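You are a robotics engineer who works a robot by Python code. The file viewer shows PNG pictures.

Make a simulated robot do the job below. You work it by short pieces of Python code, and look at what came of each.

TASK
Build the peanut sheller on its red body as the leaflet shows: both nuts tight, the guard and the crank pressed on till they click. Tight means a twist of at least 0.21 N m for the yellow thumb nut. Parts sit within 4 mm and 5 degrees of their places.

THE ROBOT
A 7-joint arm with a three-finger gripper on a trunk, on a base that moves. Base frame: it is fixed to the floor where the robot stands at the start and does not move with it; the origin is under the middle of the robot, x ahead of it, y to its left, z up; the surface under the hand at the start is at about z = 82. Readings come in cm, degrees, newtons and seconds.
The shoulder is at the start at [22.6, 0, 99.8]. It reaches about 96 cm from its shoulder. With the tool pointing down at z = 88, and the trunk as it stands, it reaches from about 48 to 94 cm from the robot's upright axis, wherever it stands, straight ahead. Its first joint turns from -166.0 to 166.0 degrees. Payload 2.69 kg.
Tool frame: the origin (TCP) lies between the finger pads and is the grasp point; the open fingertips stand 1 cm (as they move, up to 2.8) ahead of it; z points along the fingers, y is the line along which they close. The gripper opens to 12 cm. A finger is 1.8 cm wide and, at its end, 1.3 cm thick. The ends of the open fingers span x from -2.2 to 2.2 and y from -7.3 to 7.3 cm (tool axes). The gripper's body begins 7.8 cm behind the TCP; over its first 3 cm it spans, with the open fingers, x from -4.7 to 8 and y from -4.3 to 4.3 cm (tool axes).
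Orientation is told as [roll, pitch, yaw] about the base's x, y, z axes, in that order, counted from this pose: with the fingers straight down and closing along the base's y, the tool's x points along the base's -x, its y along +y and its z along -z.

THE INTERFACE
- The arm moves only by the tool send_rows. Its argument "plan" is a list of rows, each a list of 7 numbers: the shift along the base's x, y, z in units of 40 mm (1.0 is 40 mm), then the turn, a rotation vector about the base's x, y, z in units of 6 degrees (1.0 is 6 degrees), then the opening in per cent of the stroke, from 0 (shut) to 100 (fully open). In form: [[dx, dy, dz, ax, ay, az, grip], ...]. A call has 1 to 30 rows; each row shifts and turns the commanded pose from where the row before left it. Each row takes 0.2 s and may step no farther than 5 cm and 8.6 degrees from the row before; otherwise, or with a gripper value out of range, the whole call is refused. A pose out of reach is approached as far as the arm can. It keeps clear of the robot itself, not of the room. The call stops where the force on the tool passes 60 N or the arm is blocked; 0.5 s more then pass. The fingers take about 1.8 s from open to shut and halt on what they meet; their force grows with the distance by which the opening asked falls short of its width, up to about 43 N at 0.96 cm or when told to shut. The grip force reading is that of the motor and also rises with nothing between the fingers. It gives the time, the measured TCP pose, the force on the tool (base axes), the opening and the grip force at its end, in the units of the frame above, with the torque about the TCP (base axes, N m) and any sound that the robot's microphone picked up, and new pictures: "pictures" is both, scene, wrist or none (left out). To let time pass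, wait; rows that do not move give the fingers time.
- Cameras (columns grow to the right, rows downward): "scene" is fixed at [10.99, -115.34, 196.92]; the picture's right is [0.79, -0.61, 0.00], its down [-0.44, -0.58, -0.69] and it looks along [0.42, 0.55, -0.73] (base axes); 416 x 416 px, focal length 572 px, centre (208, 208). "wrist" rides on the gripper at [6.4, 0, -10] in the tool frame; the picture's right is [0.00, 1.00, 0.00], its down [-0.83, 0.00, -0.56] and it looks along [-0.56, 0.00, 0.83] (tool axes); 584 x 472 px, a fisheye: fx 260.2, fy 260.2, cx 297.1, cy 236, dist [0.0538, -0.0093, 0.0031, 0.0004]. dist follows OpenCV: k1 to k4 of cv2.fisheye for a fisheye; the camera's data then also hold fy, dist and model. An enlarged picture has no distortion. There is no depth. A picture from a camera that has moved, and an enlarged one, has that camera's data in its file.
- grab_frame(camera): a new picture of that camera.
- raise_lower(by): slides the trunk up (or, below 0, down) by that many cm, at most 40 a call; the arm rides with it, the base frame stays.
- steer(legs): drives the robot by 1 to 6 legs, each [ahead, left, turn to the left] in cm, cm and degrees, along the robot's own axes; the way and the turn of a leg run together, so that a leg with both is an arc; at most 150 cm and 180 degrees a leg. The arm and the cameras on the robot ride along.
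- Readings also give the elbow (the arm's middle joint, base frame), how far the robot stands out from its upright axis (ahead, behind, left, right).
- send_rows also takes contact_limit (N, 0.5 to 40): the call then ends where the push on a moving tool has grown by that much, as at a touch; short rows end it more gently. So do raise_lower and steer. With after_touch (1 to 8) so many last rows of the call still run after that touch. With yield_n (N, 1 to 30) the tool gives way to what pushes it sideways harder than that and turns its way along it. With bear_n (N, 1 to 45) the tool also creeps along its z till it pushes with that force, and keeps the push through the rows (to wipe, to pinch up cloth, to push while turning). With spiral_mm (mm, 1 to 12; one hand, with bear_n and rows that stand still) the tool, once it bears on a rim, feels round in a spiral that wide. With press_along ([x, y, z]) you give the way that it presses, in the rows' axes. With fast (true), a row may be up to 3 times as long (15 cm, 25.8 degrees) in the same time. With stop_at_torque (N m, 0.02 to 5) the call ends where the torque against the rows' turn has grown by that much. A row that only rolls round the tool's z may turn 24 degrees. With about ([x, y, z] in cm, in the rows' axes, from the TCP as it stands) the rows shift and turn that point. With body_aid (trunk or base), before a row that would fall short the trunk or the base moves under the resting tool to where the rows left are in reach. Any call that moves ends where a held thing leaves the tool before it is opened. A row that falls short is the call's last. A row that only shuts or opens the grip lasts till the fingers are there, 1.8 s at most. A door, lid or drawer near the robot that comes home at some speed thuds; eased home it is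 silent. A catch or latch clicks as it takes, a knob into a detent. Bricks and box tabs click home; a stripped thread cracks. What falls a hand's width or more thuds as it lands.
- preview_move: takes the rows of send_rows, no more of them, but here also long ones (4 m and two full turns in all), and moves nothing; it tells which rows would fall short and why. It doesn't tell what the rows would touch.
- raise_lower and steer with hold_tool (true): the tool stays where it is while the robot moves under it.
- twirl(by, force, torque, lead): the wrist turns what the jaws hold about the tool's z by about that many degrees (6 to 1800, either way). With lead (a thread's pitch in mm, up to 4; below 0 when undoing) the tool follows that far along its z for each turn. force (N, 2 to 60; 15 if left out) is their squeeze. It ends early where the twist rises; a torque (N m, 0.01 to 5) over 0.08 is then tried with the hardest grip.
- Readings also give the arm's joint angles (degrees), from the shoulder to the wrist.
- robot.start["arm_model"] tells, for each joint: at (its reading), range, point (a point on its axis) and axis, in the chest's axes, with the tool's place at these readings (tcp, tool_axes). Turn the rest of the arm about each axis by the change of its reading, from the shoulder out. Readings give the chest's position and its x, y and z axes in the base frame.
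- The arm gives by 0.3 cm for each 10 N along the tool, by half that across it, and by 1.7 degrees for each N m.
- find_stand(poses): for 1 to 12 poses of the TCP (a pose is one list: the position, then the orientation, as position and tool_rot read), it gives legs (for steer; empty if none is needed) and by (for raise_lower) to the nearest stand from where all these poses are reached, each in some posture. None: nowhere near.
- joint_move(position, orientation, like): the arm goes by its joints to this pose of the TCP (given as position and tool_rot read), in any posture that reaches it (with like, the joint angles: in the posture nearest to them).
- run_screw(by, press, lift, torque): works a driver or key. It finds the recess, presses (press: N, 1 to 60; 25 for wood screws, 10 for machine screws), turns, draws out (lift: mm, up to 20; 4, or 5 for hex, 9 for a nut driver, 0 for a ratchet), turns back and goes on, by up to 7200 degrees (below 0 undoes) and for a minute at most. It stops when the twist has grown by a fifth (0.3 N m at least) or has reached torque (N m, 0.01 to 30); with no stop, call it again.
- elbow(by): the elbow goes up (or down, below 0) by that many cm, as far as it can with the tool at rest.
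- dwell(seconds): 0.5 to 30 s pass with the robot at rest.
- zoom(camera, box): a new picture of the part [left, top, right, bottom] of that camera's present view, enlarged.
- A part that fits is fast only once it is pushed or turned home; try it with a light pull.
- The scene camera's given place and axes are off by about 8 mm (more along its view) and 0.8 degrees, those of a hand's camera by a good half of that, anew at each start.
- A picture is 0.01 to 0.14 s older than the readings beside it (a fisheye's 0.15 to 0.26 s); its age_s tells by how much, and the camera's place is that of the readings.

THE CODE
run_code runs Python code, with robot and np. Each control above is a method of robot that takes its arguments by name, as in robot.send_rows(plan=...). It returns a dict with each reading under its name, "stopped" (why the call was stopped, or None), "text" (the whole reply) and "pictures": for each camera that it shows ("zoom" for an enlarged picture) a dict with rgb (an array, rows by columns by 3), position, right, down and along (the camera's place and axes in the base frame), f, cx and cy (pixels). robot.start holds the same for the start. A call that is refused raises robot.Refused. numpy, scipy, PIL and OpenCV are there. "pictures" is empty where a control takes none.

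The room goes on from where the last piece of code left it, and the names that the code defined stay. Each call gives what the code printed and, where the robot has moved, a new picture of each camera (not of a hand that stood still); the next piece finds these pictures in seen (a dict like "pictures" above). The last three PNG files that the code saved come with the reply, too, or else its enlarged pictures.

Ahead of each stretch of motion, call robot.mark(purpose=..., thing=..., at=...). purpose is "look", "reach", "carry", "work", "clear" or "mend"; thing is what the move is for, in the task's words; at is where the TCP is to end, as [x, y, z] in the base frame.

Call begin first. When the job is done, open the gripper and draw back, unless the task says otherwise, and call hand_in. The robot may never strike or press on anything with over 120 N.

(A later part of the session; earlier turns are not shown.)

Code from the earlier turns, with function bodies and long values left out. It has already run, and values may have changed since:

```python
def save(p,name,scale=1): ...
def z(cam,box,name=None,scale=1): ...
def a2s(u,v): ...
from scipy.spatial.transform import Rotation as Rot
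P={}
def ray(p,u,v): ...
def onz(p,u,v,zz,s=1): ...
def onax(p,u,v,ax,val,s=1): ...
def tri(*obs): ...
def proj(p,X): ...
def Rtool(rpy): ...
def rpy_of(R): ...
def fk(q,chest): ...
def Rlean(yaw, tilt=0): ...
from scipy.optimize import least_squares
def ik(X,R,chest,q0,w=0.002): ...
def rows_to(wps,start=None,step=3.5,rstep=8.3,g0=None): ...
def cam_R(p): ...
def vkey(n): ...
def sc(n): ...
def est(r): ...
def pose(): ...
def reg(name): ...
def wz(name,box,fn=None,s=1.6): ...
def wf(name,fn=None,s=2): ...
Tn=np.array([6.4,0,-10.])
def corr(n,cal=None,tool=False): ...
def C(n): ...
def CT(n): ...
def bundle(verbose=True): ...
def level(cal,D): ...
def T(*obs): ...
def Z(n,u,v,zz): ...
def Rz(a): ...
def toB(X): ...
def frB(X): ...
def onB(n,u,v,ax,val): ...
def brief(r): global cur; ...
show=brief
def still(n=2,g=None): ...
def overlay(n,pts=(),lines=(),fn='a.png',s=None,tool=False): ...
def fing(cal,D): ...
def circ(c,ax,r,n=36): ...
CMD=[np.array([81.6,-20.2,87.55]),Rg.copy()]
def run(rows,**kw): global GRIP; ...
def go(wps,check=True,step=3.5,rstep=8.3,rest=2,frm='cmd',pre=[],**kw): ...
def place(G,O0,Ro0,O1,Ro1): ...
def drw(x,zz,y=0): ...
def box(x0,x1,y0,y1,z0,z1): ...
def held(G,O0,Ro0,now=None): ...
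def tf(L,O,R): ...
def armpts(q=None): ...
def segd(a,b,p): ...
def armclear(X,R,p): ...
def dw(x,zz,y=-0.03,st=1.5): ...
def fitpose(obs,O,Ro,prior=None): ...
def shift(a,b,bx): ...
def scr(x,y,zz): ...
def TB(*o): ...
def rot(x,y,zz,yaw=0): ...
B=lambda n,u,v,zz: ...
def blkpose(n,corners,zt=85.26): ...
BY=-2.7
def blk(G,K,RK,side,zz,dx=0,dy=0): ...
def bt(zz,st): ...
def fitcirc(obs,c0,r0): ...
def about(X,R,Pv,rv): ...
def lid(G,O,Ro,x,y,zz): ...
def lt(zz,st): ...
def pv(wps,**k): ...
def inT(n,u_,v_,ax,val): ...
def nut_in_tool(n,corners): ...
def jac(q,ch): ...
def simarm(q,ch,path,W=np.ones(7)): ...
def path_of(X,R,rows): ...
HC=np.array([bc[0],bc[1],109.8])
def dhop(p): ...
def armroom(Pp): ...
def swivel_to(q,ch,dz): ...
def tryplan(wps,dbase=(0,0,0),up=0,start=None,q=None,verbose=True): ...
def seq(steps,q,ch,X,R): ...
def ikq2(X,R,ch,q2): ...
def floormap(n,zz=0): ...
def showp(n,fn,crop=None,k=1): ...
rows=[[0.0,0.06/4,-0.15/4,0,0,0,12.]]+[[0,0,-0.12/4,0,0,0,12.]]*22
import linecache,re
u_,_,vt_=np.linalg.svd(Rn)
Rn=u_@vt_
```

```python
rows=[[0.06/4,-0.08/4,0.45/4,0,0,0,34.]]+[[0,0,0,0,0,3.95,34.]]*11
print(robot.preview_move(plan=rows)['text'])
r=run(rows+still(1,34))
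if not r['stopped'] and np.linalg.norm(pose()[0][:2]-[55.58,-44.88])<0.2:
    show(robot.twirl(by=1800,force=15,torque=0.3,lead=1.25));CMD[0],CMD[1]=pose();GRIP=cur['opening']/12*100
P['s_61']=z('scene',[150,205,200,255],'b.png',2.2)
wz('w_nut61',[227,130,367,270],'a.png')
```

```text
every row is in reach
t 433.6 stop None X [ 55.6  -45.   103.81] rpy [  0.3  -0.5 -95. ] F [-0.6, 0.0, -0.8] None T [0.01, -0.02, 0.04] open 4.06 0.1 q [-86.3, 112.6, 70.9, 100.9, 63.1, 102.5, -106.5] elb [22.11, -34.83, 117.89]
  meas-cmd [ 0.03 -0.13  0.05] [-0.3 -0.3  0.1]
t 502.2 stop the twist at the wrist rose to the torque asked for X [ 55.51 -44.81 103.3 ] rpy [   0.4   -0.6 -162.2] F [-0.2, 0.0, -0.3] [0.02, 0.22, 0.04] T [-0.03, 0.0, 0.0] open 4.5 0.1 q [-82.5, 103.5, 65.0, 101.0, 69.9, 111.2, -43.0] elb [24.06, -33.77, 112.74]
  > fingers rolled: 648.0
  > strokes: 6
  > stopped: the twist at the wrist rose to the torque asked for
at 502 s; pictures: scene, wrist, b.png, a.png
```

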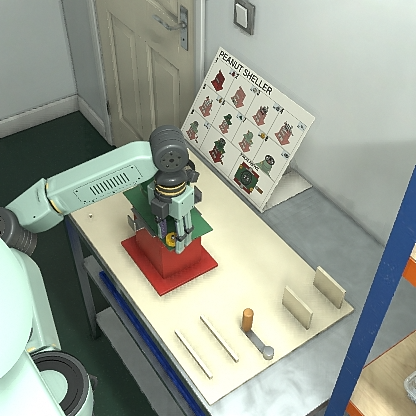

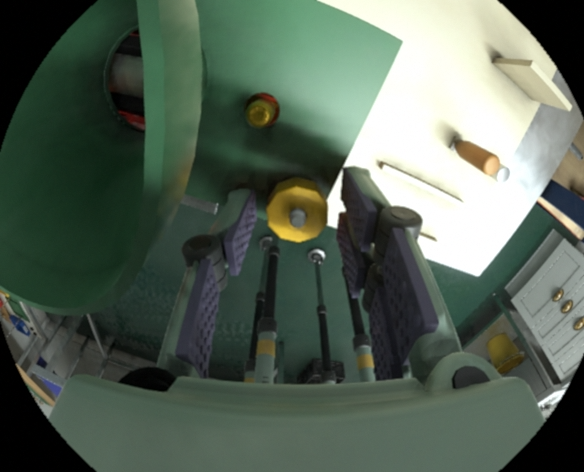

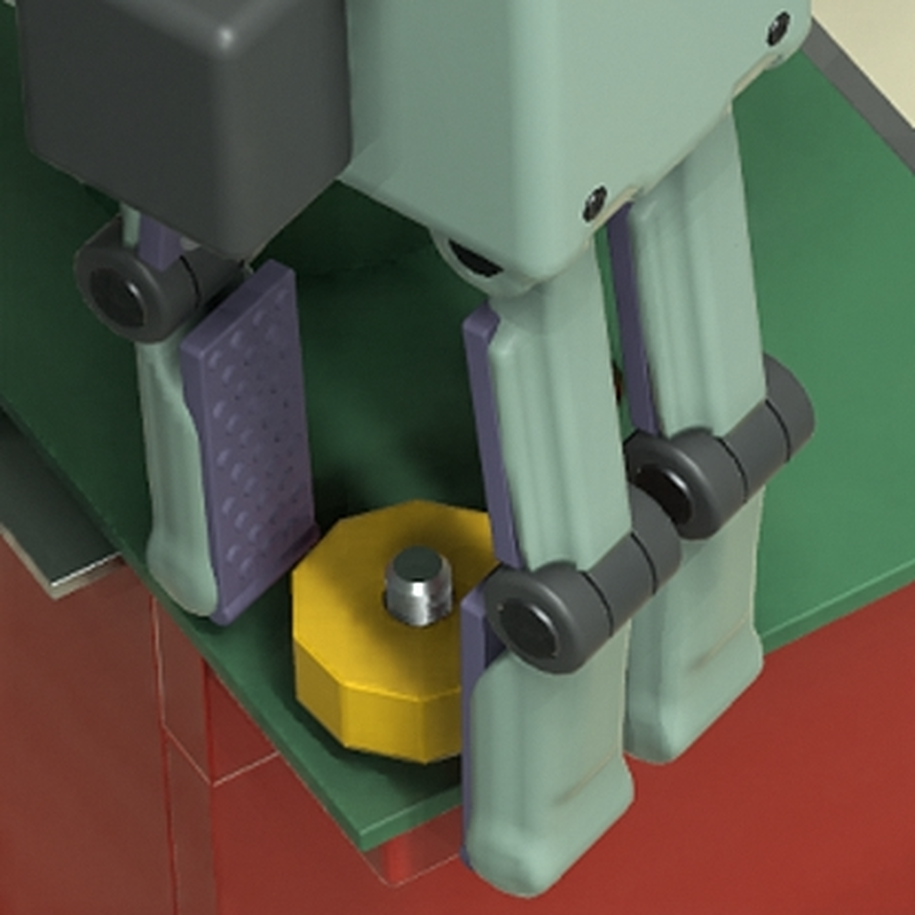

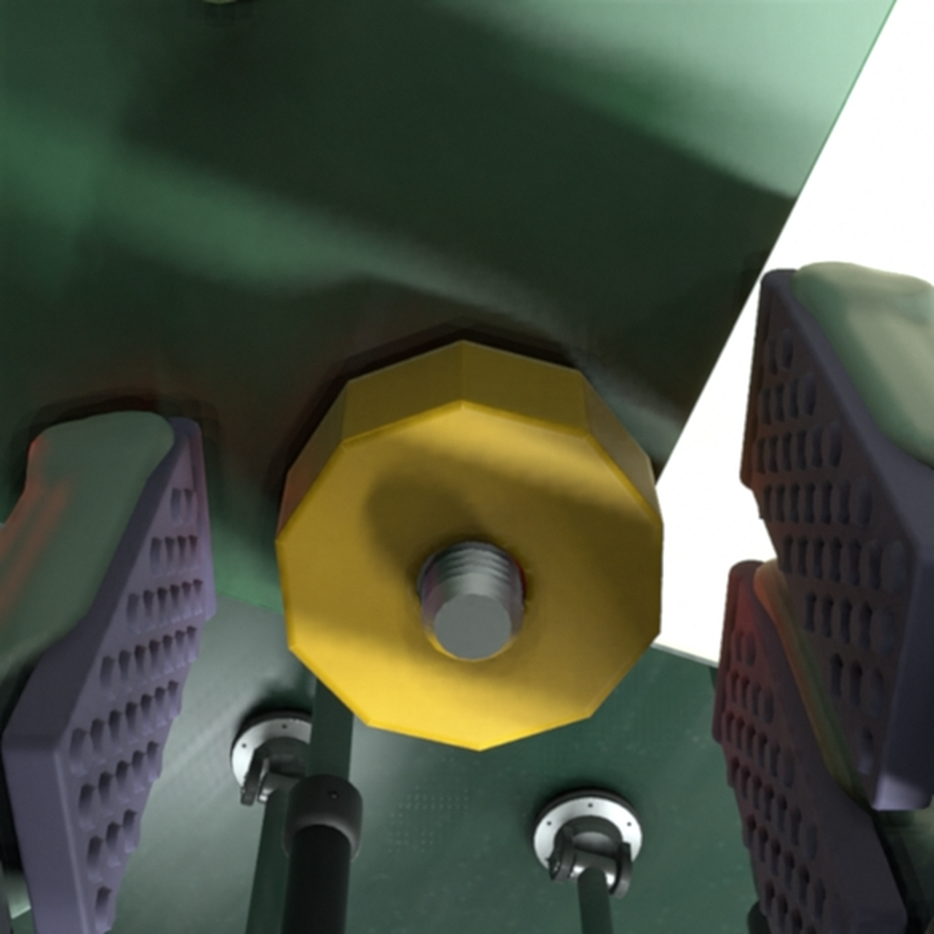

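```python
nt=nut_in_tool('w_nut61',[(464,401),(587,436),(663,525),(661,633),(589,718),(480,750),(367,726),(288,648),(277,540),(343,440)]);X,R=pose();print(nt,(X+R@nt).round(2))
showp('w_guard4','a.png');showp('w_guard49','b.png');showp('w_guard5','c.png')
for n in ['w_guard3','w_guard4','w_guard49','w_guard5','w_guard53']: print(n,C(n)['position'].round(1))
```

```text
[-0.01 -0.02  1.3 ] [ 55.48 -44.81 102.  ]
w_guard3 [ 79.2 -30.4 116.3]
w_guard4 [ 79.4 -30.1 116.2]
w_guard49 [ 68.7 -31.1 113.3]
w_guard5 [ 82.4  -5.7 100.5]
w_guard53 [ 69.5 -29.1 125.8]
at 502 s; pictures: a.png, b.png, c.png
```

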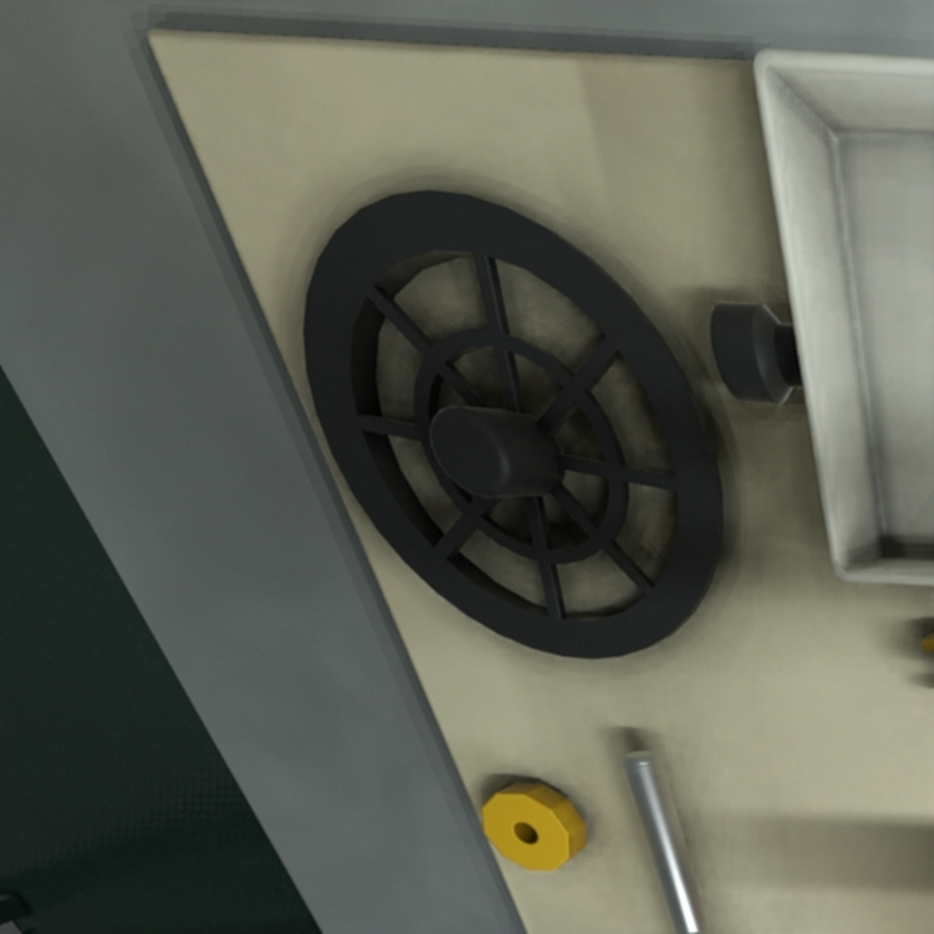

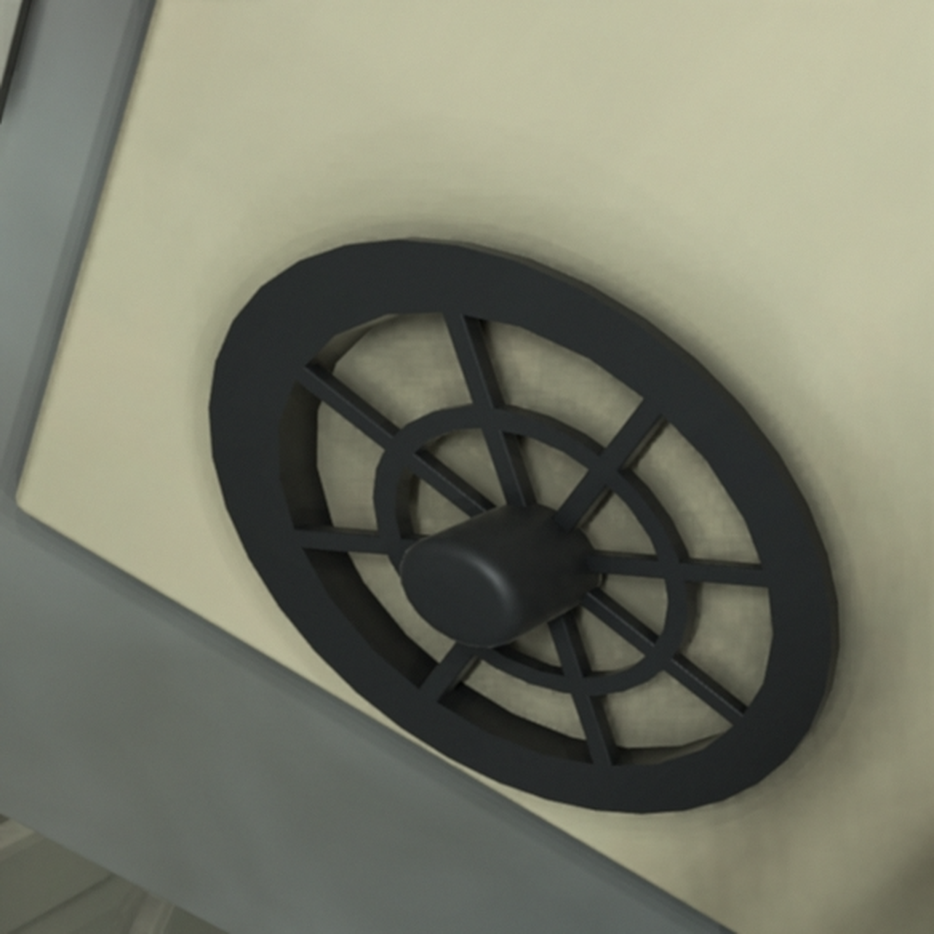

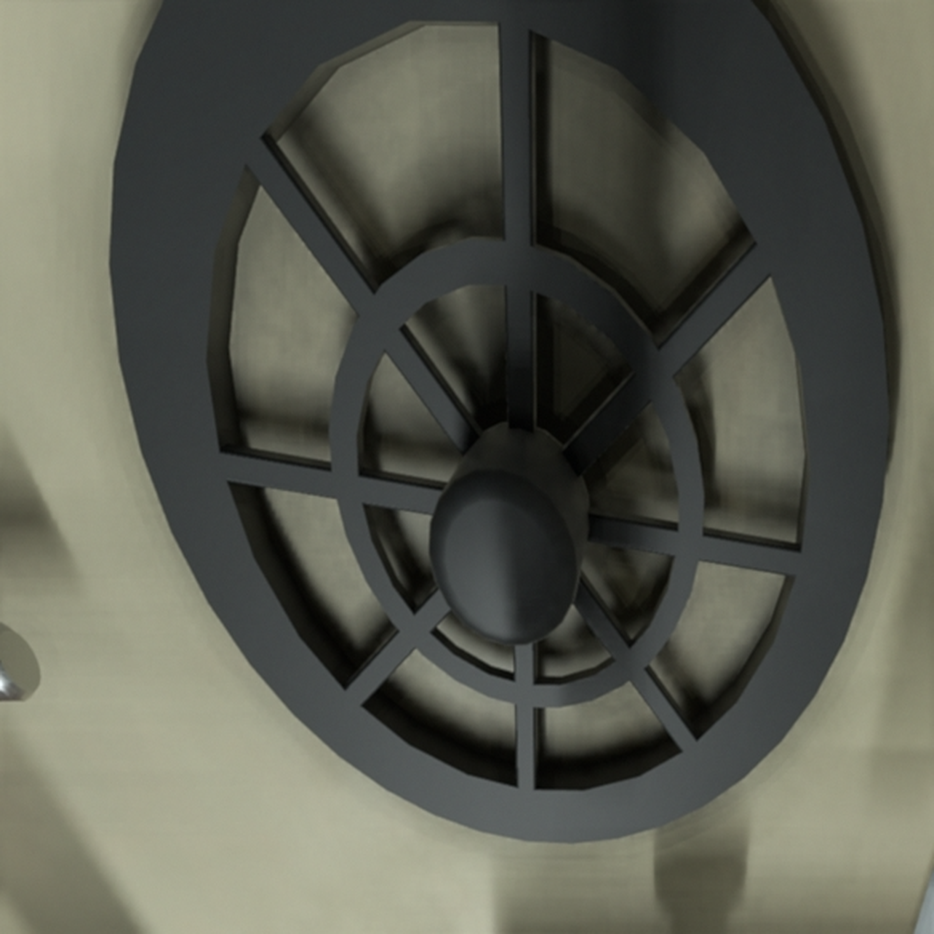

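```python
GI={'w_guard53':[(490,388),(598,437),(657,553),(641,641),(544,679),(377,523),(399,415)],
'w_guard49':[(490,418),(608,470),(678,569),(661,653),(586,685),(390,541),(404,443)],
'w_guard5':[(518,262),(652,373),(690,545),(635,662),(524,693),(416,627),(348,487),(379,322)],
'w_guard4':[(497,338),(576,389),(619,470),(602,537),(545,554),(423,430),(436,357)]}
GO={'w_guard53':[(468,280),(654,376),(747,560),(703,717),(557,769),(386,690),(278,517),(308,341)],
'w_guard49':[(455,313),(653,405),(769,576),(738,720),(603,764),(430,695),(298,538),(303,373)],
'w_guard5':[(514,27),(762,261),(799,563),(689,745),(526,788),(353,697),(225,467),(254,151)]}
def fg(x):
    res=[]
    for D_,rr in((GI,x[4]),(GO,x[5])):
        for n,L in D_.items():
            for u,v in L:
                p=Z(n,u,v,x[2])[:2]-x[:2];a=np.degrees(np.arctan2(p[1],p[0]));k=np.round((a-x[3])/45)*45+x[3]
                res+=list(p-rr*np.array([np.cos(np.radians(k)),np.sin(np.radians(k))]))
    return res
best=min([least_squares(fg,[79.5,-10.3,84.5,ph,2.5,4.5]) for ph in (0,15,30)],key=lambda s:s.cost)
print(best.x.round(2),np.abs(best.fun).max().round(2))
GC=best.x[:3].copy();GPH=best.x[3]
for n,L in {'w_guard5':[(110,262),(140,450),(340,750),(560,842),(760,755),(868,550)],'w_guard53':[(206,430),(330,717),(590,823),(430,203),(780,755)],'w_guard49':[(210,410),(400,240),(640,812),(340,677)]}.items():
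    print(n,[round(float(np.linalg.norm(Z(n,u,v,GC[2])[:2]-GC[:2])),2) for u,v in L])
print('knob top',T(('w_guard53',456,560),('w_guard49',452,592),('w_guard5',500,563),('w_guard4',463,452)))
for n,fn in (('w_guard49','a.png'),('w_guard5','b.png')):
    overlay(n,[[*GC[:2],86.9]],[circ([*GC[:2],zz],[0,0,1],1.1) for zz in (GC[2],86.7)]+[circ(GC,[0,0,1],5.9),circ([*GC[:2],83.3],[0,0,1],5.0)],fn)
```

```text
[79.63 -9.79 84.26 35.66  2.8   4.68] 0.22
w_guard5 [5.89, 5.92, 5.81, 5.92, 5.82, 5.83]
w_guard53 [5.93, 6.2, 5.92, 5.83, 6.26]
w_guard49 [5.89, 5.85, 5.91, 5.96]
knob top (array([79.68, -9.75, 86.75]), [0.06, 0.1, 0.03, 0.11])
at 502 s; pictures: a.png, b.png
```

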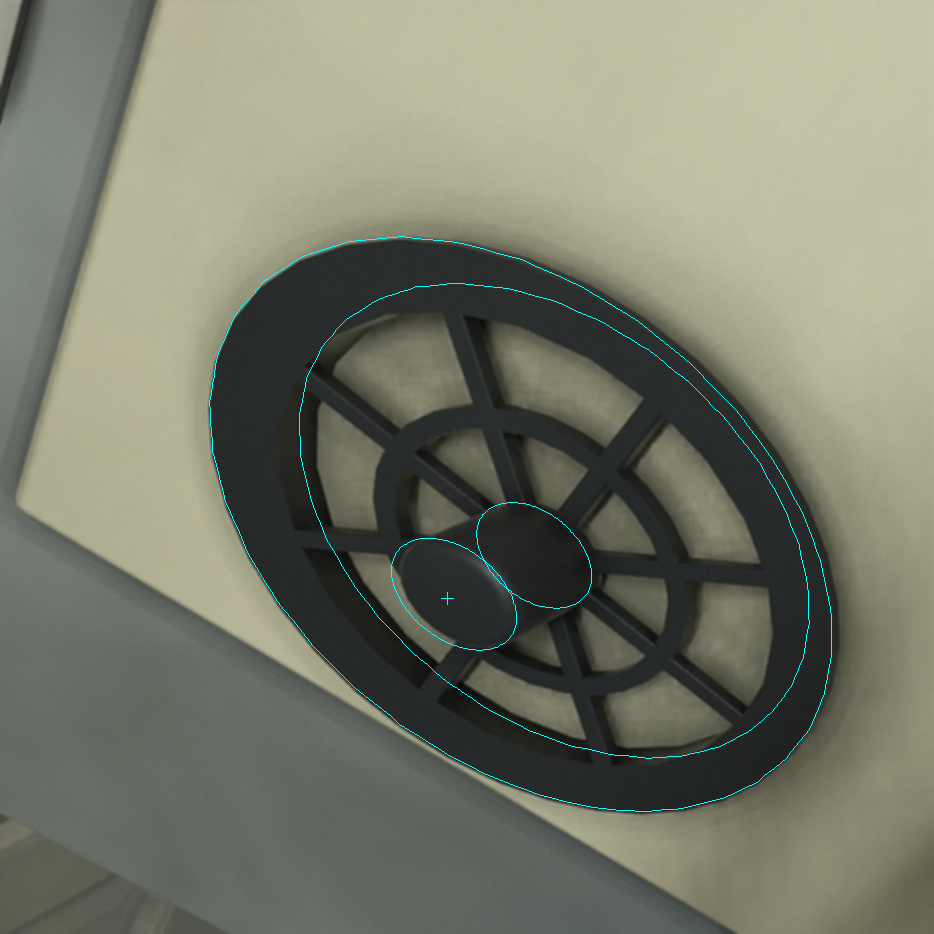

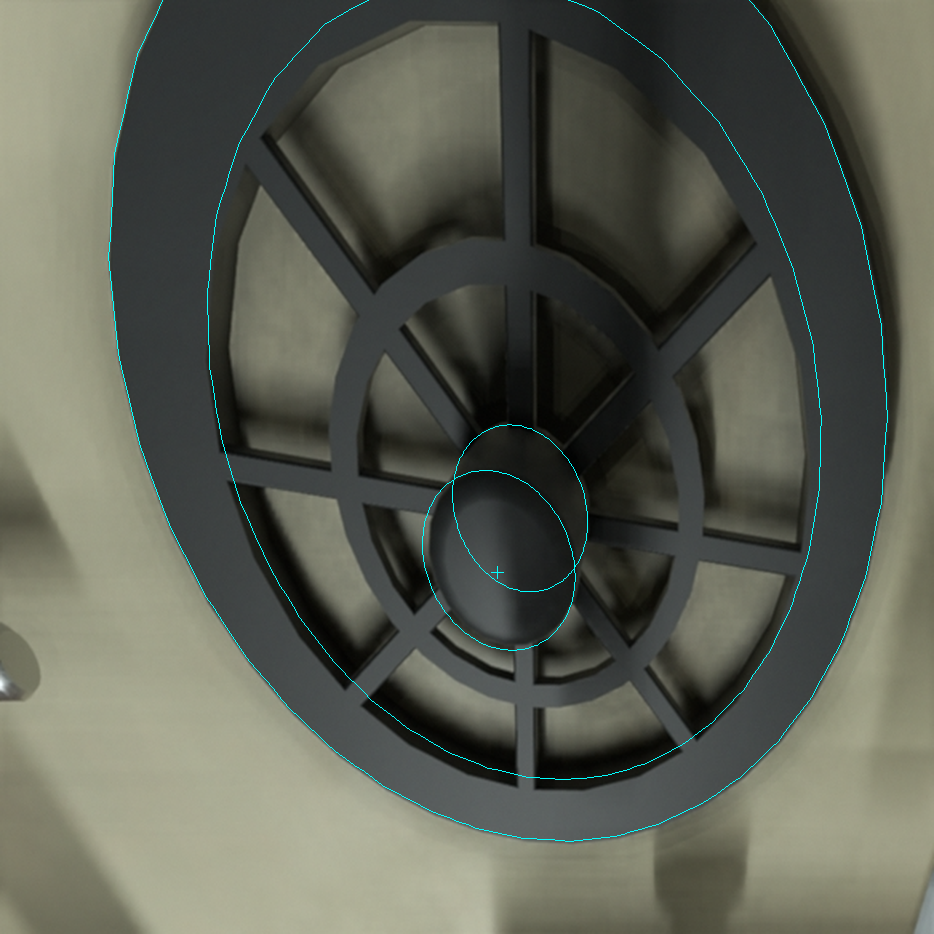

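```python
GC=np.array([79.65,-9.78,84.3])
hub=[('w_crank54',636,189),('w_crank54',706,280),('w_crank54',628,386),('w_crank54',560,295),('w_crank54',582,215),('w_crank54',685,350),
('w_crank55',703,622),('w_crank55',745,598),('w_crank55',833,652),('w_crank55',790,677),('w_crank55',730,658),
('w_scr11',865,8),('w_scr11',918,58),('w_scr11',866,115),('w_scr11',824,68)]
print(fitcirc(hub,[61.3,-72,85.7],1.3))
print('hub top',T(('w_crank54',633,288),('w_crank55',768,638),('w_scr11',870,62)))
print('handle top',T(('w_crank54',302,717),('w_crank55',228,585)))
print('arm/hub +x',T(('w_crank54',543,326),('w_crank55',826,533)),'-x',T(('w_crank54',612,412),('w_crank55',750,543)))
for zz in (83.3,83.8,84.0): print(zz,[Z('w_crank55',u,v,zz).round(2) for u,v in [(502,213),(596,205),(525,192),(620,186)]])
P['s_leaf62']=z('scene',[190,110,280,200],'a.png',2.2)
P['s_crank62']=z('scene',[228,300,288,365],'b.png',2.2)
showp('w_crank30','c.png')
```

```text
(array([ 61.8 , -72.05,  85.64,   1.17]), np.float64(0.14291651692625118))
hub top (array([ 61.8 , -72.06,  85.6 ]), [0.12, 0.05, 0.1])
handle top (array([ 61.98, -64.23,  90.89]), [0.03, 0.03])
arm/hub +x (array([ 62.66, -70.96,  84.11]), [0.06, 0.06]) -x (array([ 61.03, -70.96,  84.11]), [0.09, 0.09])
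83.3 [array([ 60.32, -63.51,  83.3 ]), array([ 62.02, -63.61,  83.3 ]), array([ 60.99, -63.18,  83.3 ]), array([ 62.66, -63.32,  83.3 ])]
83.8 [array([ 60.9 , -63.25,  83.8 ]), array([ 62.56, -63.35,  83.8 ]), array([ 61.55, -62.92,  83.8 ]), array([ 63.18, -63.06,  83.8 ])]
84.0 [array([ 61.14, -63.14,  84.  ]), array([ 62.78, -63.24,  84.  ]), array([ 61.78, -62.82,  84.  ]), array([ 63.39, -62.96,  84.  ])]
at 502 s; pictures: a.png, b.png, c.png
```

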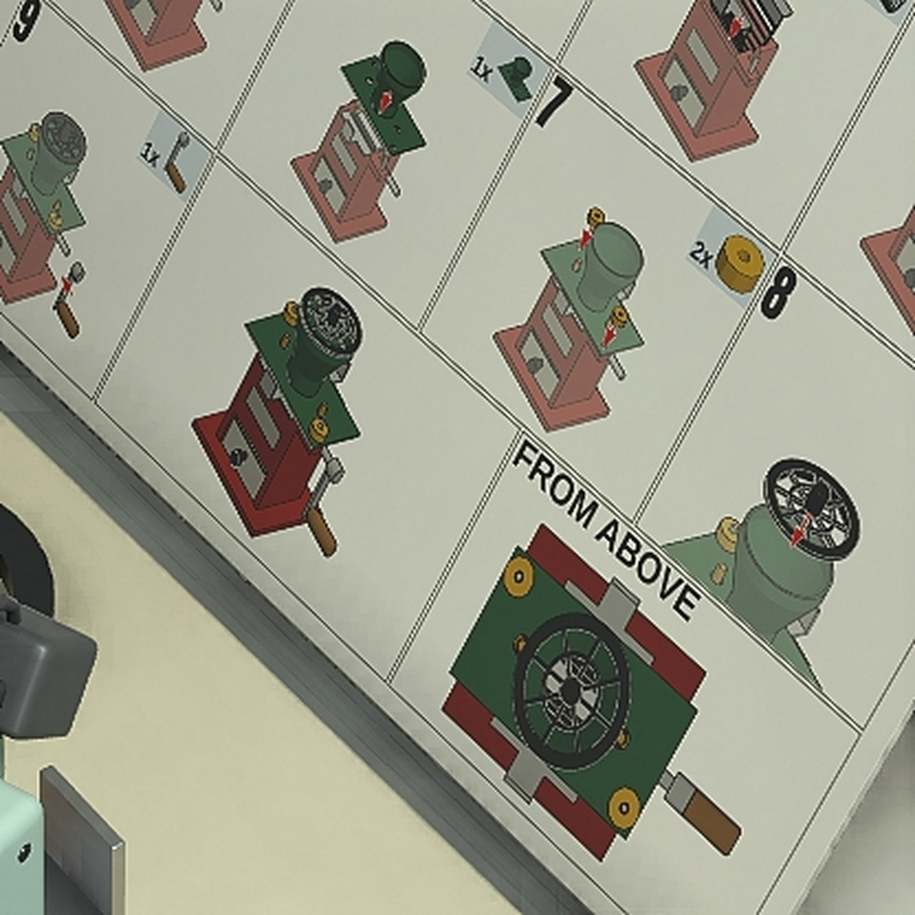

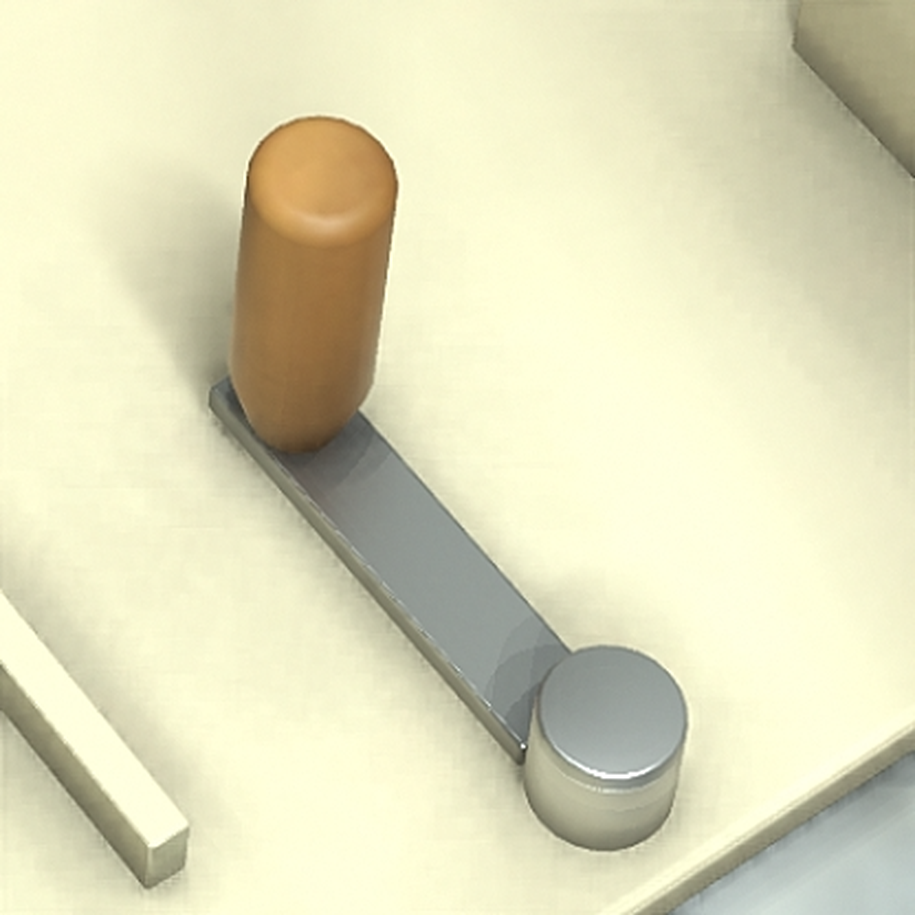

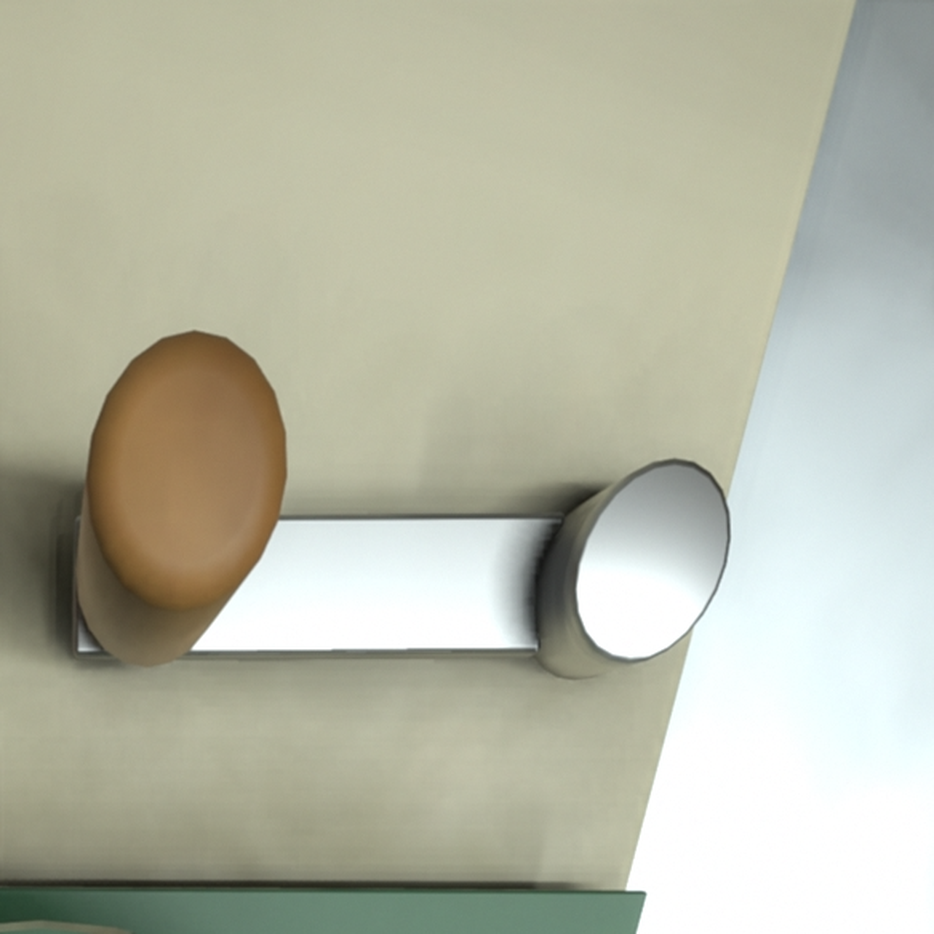

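```python
print('A',T(('w_crank55',502,213),('s_crank62',210,388),('w_crank30',77,652)))
print('B',T(('w_crank55',596,205),('w_crank30',77,517)))
print('C',T(('w_crank54',543,326),('w_crank55',826,533),('w_crank30',562,517)))
print('D',T(('w_crank54',612,412),('w_crank55',750,543),('w_crank30',538,649),('s_crank62',523,750)))
print('hub',T(('w_crank54',633,288),('w_crank55',768,638),('w_scr11',870,62),('w_crank30',652,560),('s_crank62',613,710)))
print('handle',T(('w_crank54',302,717),('w_crank55',228,585),('w_crank30',192,470),('s_crank62',323,175)))
print(Z('s_crank62',598,850,83.3),Z('s_crank62',525,790,83.3),Z('s_crank62',673,790,83.3))
print('shaft end',[B('w_nut53',u,v,97.2).round(2) for u,v in [(298,812),(357,871),(330,838),(447,655),(522,730)]])
print(cur['chest position'],cur['robot x, y, heading'],cur['trunk travel left (down, up)'],cur['joint angles'])
```

```text
A (array([ 61.07, -63.16,  83.97]), [0.02, 0.03, 0.03])
B (array([ 62.76, -63.22,  83.99]), [0.03, 0.03])
C (array([ 62.59, -71.05,  84.05]), [0.13, 0.04, 0.12])
D (array([ 60.92, -71.1 ,  83.96]), [0.19, 0.07, 0.09, 0.07])
hub (array([ 61.77, -72.09,  85.58]), [0.14, 0.05, 0.08, 0.07, 0.01])
handle (array([ 61.91, -64.3 ,  90.83]), [0.11, 0.02, 0.06, 0.04])
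[ 61.01 -72.94  83.3 ] [ 60.76 -71.47  83.3 ] [ 62.65 -72.85  83.3 ]
shaft end [array([ 0.59, 13.91, 97.2 ]), array([-0.4 , 13.94, 97.2 ]), array([ 0.11, 13.88, 97.2 ]), array([ 0.69, 11.53, 97.2 ]), array([-0.53, 11.54, 97.2 ])]
[6.59, -67.6, 102.97] [-5.91, -67.63, 0.1] [-60.7, 0.7] [-82.5, 103.5, 65.0, 101.0, 69.9, 111.2, -43.0]
at 502 s; pictures: none, as the robot has not moved
```

```python
HUB=np.array([61.78,-72.08,85.6]);CAZ=89.0
def Rx_(a): return Rot.from_euler('x',a,degrees=True).as_matrix()
def Rz_(a): return Rot.from_euler('z',a,degrees=True).as_matrix()
def Rroll(a,yaw=None): # crank hand: rolled by a toward level, heading from crank's to body's
    h=(CAZ-90)+(BY-(CAZ-90))*a/90 if yaw is None else yaw
    return Rz_(h)@Rx_(-a)@Rlean(90)
X,R=pose();q=np.array(cur['joint angles']);ch=np.array(cur['chest position'])
print(frB([0,15.2,97.2]))
def plan_all(db,gy=200):
    Ry=Rlean(197.8)
    return [('move',[((55.5,-44.8,105.4),Ry,None),((54.9,-46.1,108),Ry,None),((54.9,-46.1,114.5),Ry,None)]),('base',(db[0],db[1],0)),
      ('move',[((72,-16,111),Rlean(gy),None),((*GC[:2],94),Rlean(gy),None),((*GC[:2],87.1),Rlean(gy),None)]),
      ('move',[((79,-11,95),Rlean(gy),None),((71,-21,114.5),Rlean(gy),None),((*HC[:2],115.3),Rlean(gy),None),((*HC[:2],112.9),Rlean(gy),None)]),
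      ('move',[((*HC[:2],116),Rlean(gy),None),((60.8,-50,114),Rlean(150),None),((61.8,-70,98),Rlean(95),None),((*HUB[:2],86.3),Rlean(89),None)]),
      ('move',[((*HUB[:2],92),Rlean(89),None),((70,-55,108),Rlean(89),None),((72,-35,112),Rlean(89),None),((70,-17,110),Rroll(20),None)]),
      ('move',[((64,-12,102),Rroll(70),None),(frB([0,20,97.2]),Rroll(90),None),(frB([0,15.2,97.2]),Rroll(90),None)])]
for db in [(3,20),(3,25),(6,20),(0,25),(6,25),(0,30)]:
    print(db,np.array(cur['robot x, y, heading'][:2])+db);seq(plan_all(db),q,ch,X,R)
```

```text
[ 60.67 -20.35  97.2 ]
(3, 20) [ -2.91 -47.63]
 move [ 54.9 -46.1 114.5] min room 17.4 elbow [ 24. -37. 121.] [-82. 118.  62.  89.  59. 114. -39.] err 0.0
 base (3, 20, 0) X [ 58. -26. 114.] room 26.4
 move [79.65 -9.78 87.1 ] min room 6.8 elbow [ 47. -24. 107.] [-47.  95.  86.  30.  91.  97.  -3.] err 1.29
 move [ 59.96 -35.53 112.9 ] min room 11.1 elbow [ 30. -20. 123.] [-75. 122.  65.  95.  54. 108. -53.] err 0.0
 move [ 61.78 -72.08  86.3 ] min room 0.4 elbow [ 54. -37. 108.] [-23.  97.  85. 105.  82.  93.   8.] err 0.0
 move [ 70. -17. 110.] min room 0.7 elbow [ 39. -21. 119.] [-60. 116.  88.  40.  53. 115.  99.] err 0.0
 move [ 60.67 -20.35  97.2 ] min room 0.0 elbow [ 53. -42.  90.] [ 164.  -66. -112.    2. -122. -115.  172.] err 140.95
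(3, 25) [ -2.91 -42.63]
 move [ 54.9 -46.1 114.5] min room 17.4 elbow [ 24. -37. 121.] [-82. 118.  62.  89.  59. 114. -39.] err 0.0
 base (3, 25, 0) X [ 58. -21. 114.] room 28.3
 move [79.65 -9.78 87.1 ] min room 16.5 elbow [ 44. -17. 107.] [-52.  97.  90.  47.  85.  95. -15.] err 0.0
 move [ 59.96 -35.53 112.9 ] min room 17.4 elbow [ 33. -16. 123.] [-70. 122.  63.  97.  53. 108. -61.] err 0.0
 move [ 61.78 -72.08  86.3 ] min room 0.0 elbow [ 55. -37. 108.] [-15.  98.  87.  99.  82.  92.   6.] err 0.0
 move [ 70. -17. 110.] min room 0.0 elbow [ 38. -15. 117.] [-62. 111.  74.  54.  60. 115.  86.] err 0.0
 move [ 60.67 -20.35  97.2 ] min room 22.1 elbow [ 28.  -7. 103.] [-82.  92. 102.  72.  -3. 104. 101.] err 9.92
(6, 20) [  0.09 -47.63]
 move [ 54.9 -46.1 114.5] min room 17.4 elbow [ 24. -37. 121.] [-82. 118.  62.  89.  59. 114. -39.] err 0.0
 base (6, 20, 0) X [ 61. -26. 114.] room 25.5
 move [79.65 -9.78 87.1 ] min room 13.9 elbow [ 45. -20. 107.] [-57.  97.  89.  47.  86.  95. -10.] err 0.0
 move [ 59.96 -35.53 112.9 ] min room 15.0 elbow [ 31. -19. 123.] [-80. 122.  61. 100.  52. 108. -54.] err 0.0
 move [ 61.78 -72.08  86.3 ] min room 0.0 elbow [ 56. -36. 109.] [-24. 100.  87. 111.  79.  90.   4.] err 0.0
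 move [ 70. -17. 110.] min room 1.0 elbow [ 38. -19. 118.] [-67. 113.  80.  52.  55. 115.  94.] err 0.0
 move [ 60.67 -20.35  97.2 ] min room 20.1 elbow [ 30. -12. 105.] [-83.  96. 109.  65.  -7. 112. 106.] err 8.71
(0, 25) [ -5.91 -42.63]
 move [ 54.9 -46.1 114.5] min room 17.4 elbow [ 24. -37. 121.] [-82. 118.  62.  89.  59. 114. -39.] err 0.0
 base (0, 25, 0) X [ 55. -21. 114.] room 29.1
 move [79.65 -9.78 87.1 ] min room 12.2 elbow [ 46. -21. 107.] [-42.  97.  92.  29.  85.  95.  -7.] err 0.56
 move [ 59.96 -35.53 112.9 ] min room 13.2 elbow [ 32. -17. 123.] [-65. 122.  67.  92.  56. 109. -59.] err 0.0
 move [ 61.78 -72.08  86.3 ] min room 2.1 elbow [ 52. -37. 108.] [-14.  97.  87.  94.  83.  93.  11.] err 0.0
 move [ 70. -17. 110.] min room 2.4 elbow [ 38. -18. 118.] [-55. 113.  81.  42.  59. 115.  91.] err 0.0
 move [ 60.67 -20.35  97.2 ] min room 14.2 elbow [ 28.  -8. 101.] [-78.  87.  95.  65.   2. 105.  96.] err 48.1
(6, 25) [  0.09 -42.63]
 move [ 54.9 -46.1 114.5] min room 17.4 elbow [ 24. -37. 121.] [-82. 118.  62.  89.  59. 114. -39.] err 0.0
 base (6, 25, 0) X [ 61. -21. 114.] room 27.6
 move [79.65 -9.78 87.1 ] min room 19.2 elbow [ 44. -14. 108.] [-59.  97.  89.  58.  84.  94. -19.] err 0.0
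 move [ 59.96 -35.53 112.9 ] min room 19.5 elbow [ 33. -15. 123.] [-75. 122.  60. 102.  51. 108. -63.] err 0.0
 move [ 61.78 -72.08  86.3 ] min room 0.0 elbow [ 58. -36. 109.] [-16.  99.  87. 105.  80.  91.   2.] err 0.0
 move [ 70. -17. 110.] min room 0.1 elbow [ 38. -13. 116.] [-68. 109.  70.  63.  59. 115.  82.] err 0.0
 move [ 60.67 -20.35  97.2 ] min room 25.0 elbow [ 30.  -8. 111.] [-83. 105. 120.  78. -16. 105. 115.] err 3.67
(0, 30) [ -5.91 -37.63]
 move [ 54.9 -46.1 114.5] min room 17.4 elbow [ 24. -37. 121.] [-82. 118.  62.  89.  59. 114. -39.] err 0.0
 base (0, 30, 0) X [ 55. -16. 114.] room 31.4
 move [79.65 -9.78 87.1 ] min room 18.1 elbow [ 44. -14. 108.] [-46.  98.  92.  44.  83.  94. -18.] err 0.0
 move [ 59.96 -35.53 112.9 ] min room 19.0 elbow [ 35. -14. 123.] [-60. 122.  66.  93.  55. 108. -66.] err 0.0
 move [ 61.78 -72.08  86.3 ] min room 1.7 elbow [ 53. -37. 107.] [-6. 95. 86. 87. 85. 95. 10.] err 0.0
 move [ 70. -17. 110.] min room 1.9 elbow [ 38. -11. 116.] [-56. 109.  70.  54.  63. 115.  80.] err 0.0
 move [ 60.67 -20.35  97.2 ] min room 27.3 elbow [27. -5. 92.] [-78.  71.  74.  76.  21. 100.  80.] err 0.0
at 502 s; pictures: none, as the robot has not moved
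```

```python
Ry=Rlean(197.8)
for dA,dB,dC in [((6,28),(-6,-27),(8,36)),((6,28),(-6,-24),(4,36)),((6,28),(-8,-27),(6,42))]:
    print(dA,dB,dC)
    st=[('move',[((55.5,-44.8,114.5),Ry,None)]),('base',(*dA,0)),
      ('move',[((73,-12,108),Rlean(175),None),((*GC[:2],94),Rlean(160),None),((*GC[:2],87.2),Rlean(160),None)]),
      ('move',[((79,-11,95),Rlean(158),None),((71,-21,114.5),Rlean(135),None),((*HC[:2],115.3),Rlean(121.6),None),((*HC[:2],112.9),Rlean(121.6),None)]),
      ('move',[((*HC[:2],116),Rlean(121.6),None)]),('base',(*dB,0)),
      ('move',[((61,-71,98),Rlean(92),None),((*HUB[:2],86.3),Rlean(89),None)]),
      ('move',[((*HUB[:2],92),Rlean(89),None),((65,-62,112),Rlean(89),None)]),('base',(*dC,0)),
      ('move',[((68,-14,108),Rroll(30),None),((63,-12,101),Rroll(75),None),(frB([0,20,97.2]),Rroll(90),None),(frB([0,15.2,97.2]),Rroll(90),None)])]
    seq(st,q,ch,X,R)
```

```text
(6, 28) (-6, -27) (8, 36)
 move [ 55.5 -44.8 114.5] min room 17.8 elbow [ 24. -38. 122.] [-82. 119.  65.  87.  59. 114. -36.] err 0.0
 base (6, 28, 0) X [ 62. -17. 114.] room 29.6
 move [79.65 -9.78 87.2 ] min room 21.4 elbow [ 44. -10. 107.] [-60.  96.  87.  64.  86.  96.  16.] err 0.0
 move [ 59.96 -35.53 112.9 ] min room 21.1 elbow [ 36. -12. 122.] [-69. 120.  58. 103.  52. 109.   9.] err 0.0
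 move [ 59.96 -35.53 116.  ] min room 25.4 elbow [ 36. -13. 124.] [-68. 122.  57.  98.  50. 112.  11.] err 0.0
 base (-6, -27, 0) X [ 54. -63. 116.] room 26.9
 move [ 61.78 -72.08  86.3 ] min room 11.5 elbow [ 42. -42. 110.] [-50. 100.  86. 112.  79.  89.  29.] err 0.0
 move [ 65. -62. 112.] min room 11.8 elbow [ 38. -43. 120.] [-53. 116.  68.  83.  64. 113.  50.] err 0.0
 base (8, 36, 0) X [ 73. -26. 112.] room 23.8
 move [ 60.67 -20.35  97.2 ] min room 25.4 elbow [29. -2. 82.] [-87.  51.  63. 103.  34.  96.  61.] err 0.0
(6, 28) (-6, -24) (4, 36)
 move [ 55.5 -44.8 114.5] min room 17.8 elbow [ 24. -38. 122.] [-82. 119.  65.  87.  59. 114. -36.] err 0.0
 base (6, 28, 0) X [ 62. -17. 114.] room 29.6
 move [79.65 -9.78 87.2 ] min room 21.4 elbow [ 44. -10. 107.] [-60.  96.  87.  64.  86.  96.  16.] err 0.0
 move [ 59.96 -35.53 112.9 ] min room 21.1 elbow [ 36. -12. 122.] [-69. 120.  58. 103.  52. 109.   9.] err 0.0
 move [ 59.96 -35.53 116.  ] min room 25.4 elbow [ 36. -13. 124.] [-68. 122.  57.  98.  50. 112.  11.] err 0.0
 base (-6, -24, 0) X [ 54. -60. 116.] room 26.3
 move [ 61.78 -72.08  86.3 ] min room 10.0 elbow [ 44. -41. 110.] [-46. 102.  88. 111.  78.  88.  26.] err 0.0
 move [ 65. -62. 112.] min room 10.5 elbow [ 39. -42. 121.] [-50. 117.  69.  84.  63. 112.  47.] err 0.0
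 base (4, 36, 0) X [ 69. -26. 112.] room 24.2
 move [ 60.67 -20.35  97.2 ] min room 25.7 elbow [29.  1. 82.] [-80.  52.  62. 100.  37.  92.  62.] err 0.0
(6, 28) (-8, -27) (6, 42)
 move [ 55.5 -44.8 114.5] min room 17.8 elbow [ 24. -38. 122.] [-82. 119.  65.  87.  59. 114. -36.] err 0.0
 base (6, 28, 0) X [ 62. -17. 114.] room 29.6
 move [79.65 -9.78 87.2 ] min room 21.4 elbow [ 44. -10. 107.] [-60.  96.  87.  64.  86.  96.  16.] err 0.0
 move [ 59.96 -35.53 112.9 ] min room 21.1 elbow [ 36. -12. 122.] [-69. 120.  58. 103.  52. 109.   9.] err 0.0
 move [ 59.96 -35.53 116.  ] min room 25.4 elbow [ 36. -13. 124.] [-68. 122.  57.  98.  50. 112.  11.] err 0.0
 base (-8, -27, 0) X [ 52. -63. 116.] room 28.3
 move [ 61.78 -72.08  86.3 ] min room 12.5 elbow [ 41. -43. 109.] [-48. 100.  87. 108.  80.  90.  31.] err 0.0
 move [ 65. -62. 112.] min room 12.9 elbow [ 37. -44. 120.] [-50. 117.  70.  79.  66. 113.  53.] err 0.0
 base (6, 42, 0) X [ 71. -20. 112.] room 26.9
 move [ 60.67 -20.35  97.2 ] min room 28.4 elbow [29.  3. 82.] [-79.  51.  63. 104.  38.  88.  61.] err 0.0
at 502 s; pictures: none, as the robot has not moved
```

```python
CMD[0],CMD[1]=pose()
robot.mark(purpose='clear',thing='second thumb nut',at=[55.3,-45.3,114.5])
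r=go([((55.55,-44.85,106),Ry,37),((55.3,-45.3,114.5),Ry,36)],rest=2)
if r and not r['stopped'] and pose()[0][2]>114:
    P['s_63']=z('scene',[130,165,220,255],'a.png',2.2)
    wz('w_hop63',[110,0,330,200],'b.png')
    robot.mark(purpose='reach',thing='guard',at=[79.65,-9.78,87.2])
    show(robot.steer(legs=[[6,28,0]]));CMD[0],CMD[1]=pose()
    print(cur['robot x, y, heading'],cur['chest position'],cur['trunk travel left (down, up)'])
    wf('w_64')
```

```text
PREVIEW: would fall short: row 4 (row 4: the arm would meet the robot's body; short by 2.0 cm and 0.0 degrees; another posture of the arm reaches the last pose; with body_aid the robot looks for a place from which the rows are in reach)
at 502 s; pictures: scene, wrist
```

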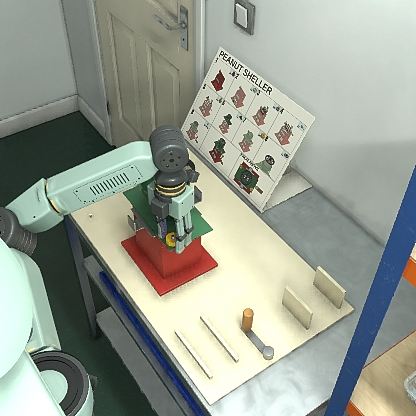

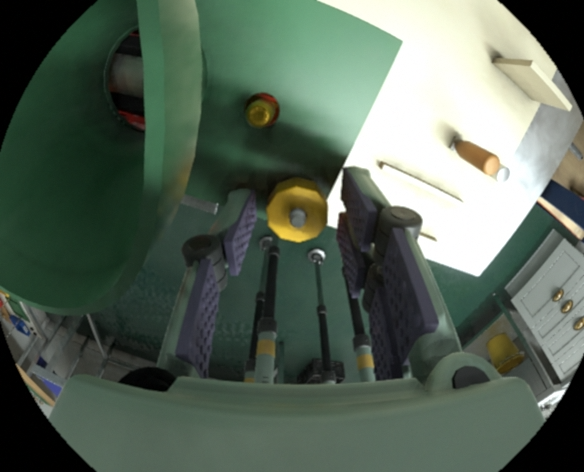

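```python
for end in [(58,-46,114.5),(60,-46.5,114.5),(62,-47,114.5),(62,-47,116)]:
    print(end,end=' ');pv([((55.55,-44.85,106),Ry,37),(end,Ry,36)])
for gy in (121.6,):
    print(robot.find_stand(poses=[[79.65,-9.78,87.2,0,0,160],[59.96,-35.53,115.5,0,0,gy]])['text'])
```

```text
(58, -46, 114.5) 4 would fall short: row 4 (row 4: the arm would meet the robot's body; short by 1.2 cm and 0.0 degrees; another posture of the arm reaches the last pose; with body_aid the robot looks for a place from which the rows are in reach)
(60, -46.5, 114.5) 4 every row is in reach
(62, -47, 114.5) 5 every row is in reach
(62, -47, 116) 5 every row is in reach
legs: [[22.5, 22.5, 0.0]]
by: 0.0
at 502 s; pictures: scene, wrist
```

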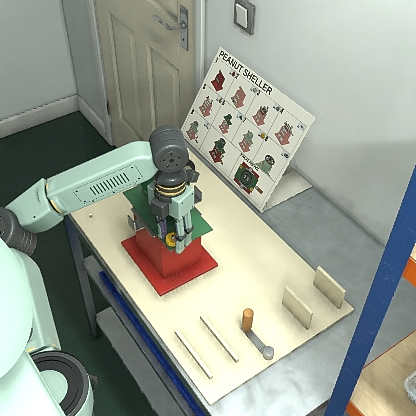

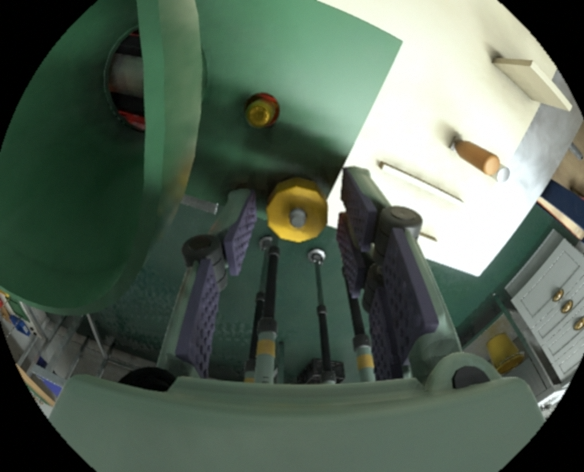

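```python
robot.mark(purpose='clear',thing='second thumb nut',at=[61,-47.2,114.7])
r=go([((55.55,-44.85,106),Ry,37),((61,-47.2,114.7),Ry,36)],rest=2)
if r and not r['stopped'] and pose()[0][2]>114.2:
    P['s_63']=z('scene',[130,165,220,255],'a.png',2.2)
    wz('w_hop63',[110,30,330,250],'b.png')
    robot.mark(purpose='reach',thing='guard',at=[79.65,-9.78,87.2])
    show(robot.steer(legs=[[2,31,0]]));CMD[0],CMD[1]=pose()
    print(cur['robot x, y, heading'],cur['chest position'],cur['trunk travel left (down, up)'])
    wf('w_64')
```

```text
t 503.8 stop None X [ 60.9  -47.13 114.72] rpy [  -0.1   -0.  -162.3] F [0.0, 0.2, -0.8] [0.43, 0.02, 0.63] T [0.01, 0.0, 0.02] open 4.27 0.1 q [-70.7, 118.5, 67.2, 78.8, 63.7, 115.3, -37.5] elb [29.84, -39.52, 121.49]
  meas-cmd [-0.1   0.07  0.02] [ 0.1  0.1 -0.1]
t 506.8 stop None X [ 62.79 -16.31 114.67] rpy [  -0.1    0.  -162.2] F [-0.6, 0.0, 0.4] None T [0.05, 0.02, 0.0] open 4.27 0.1 q [-70.8, 118.4, 67.2, 78.9, 63.7, 115.2, -37.5] elb [31.51, -8.51, 121.32]
[-4.02, -36.8, 0.3] [8.54, -36.76, 103.12] [-60.8, 0.5]
at 507 s; pictures: scene, wrist, a.png, b.png
```

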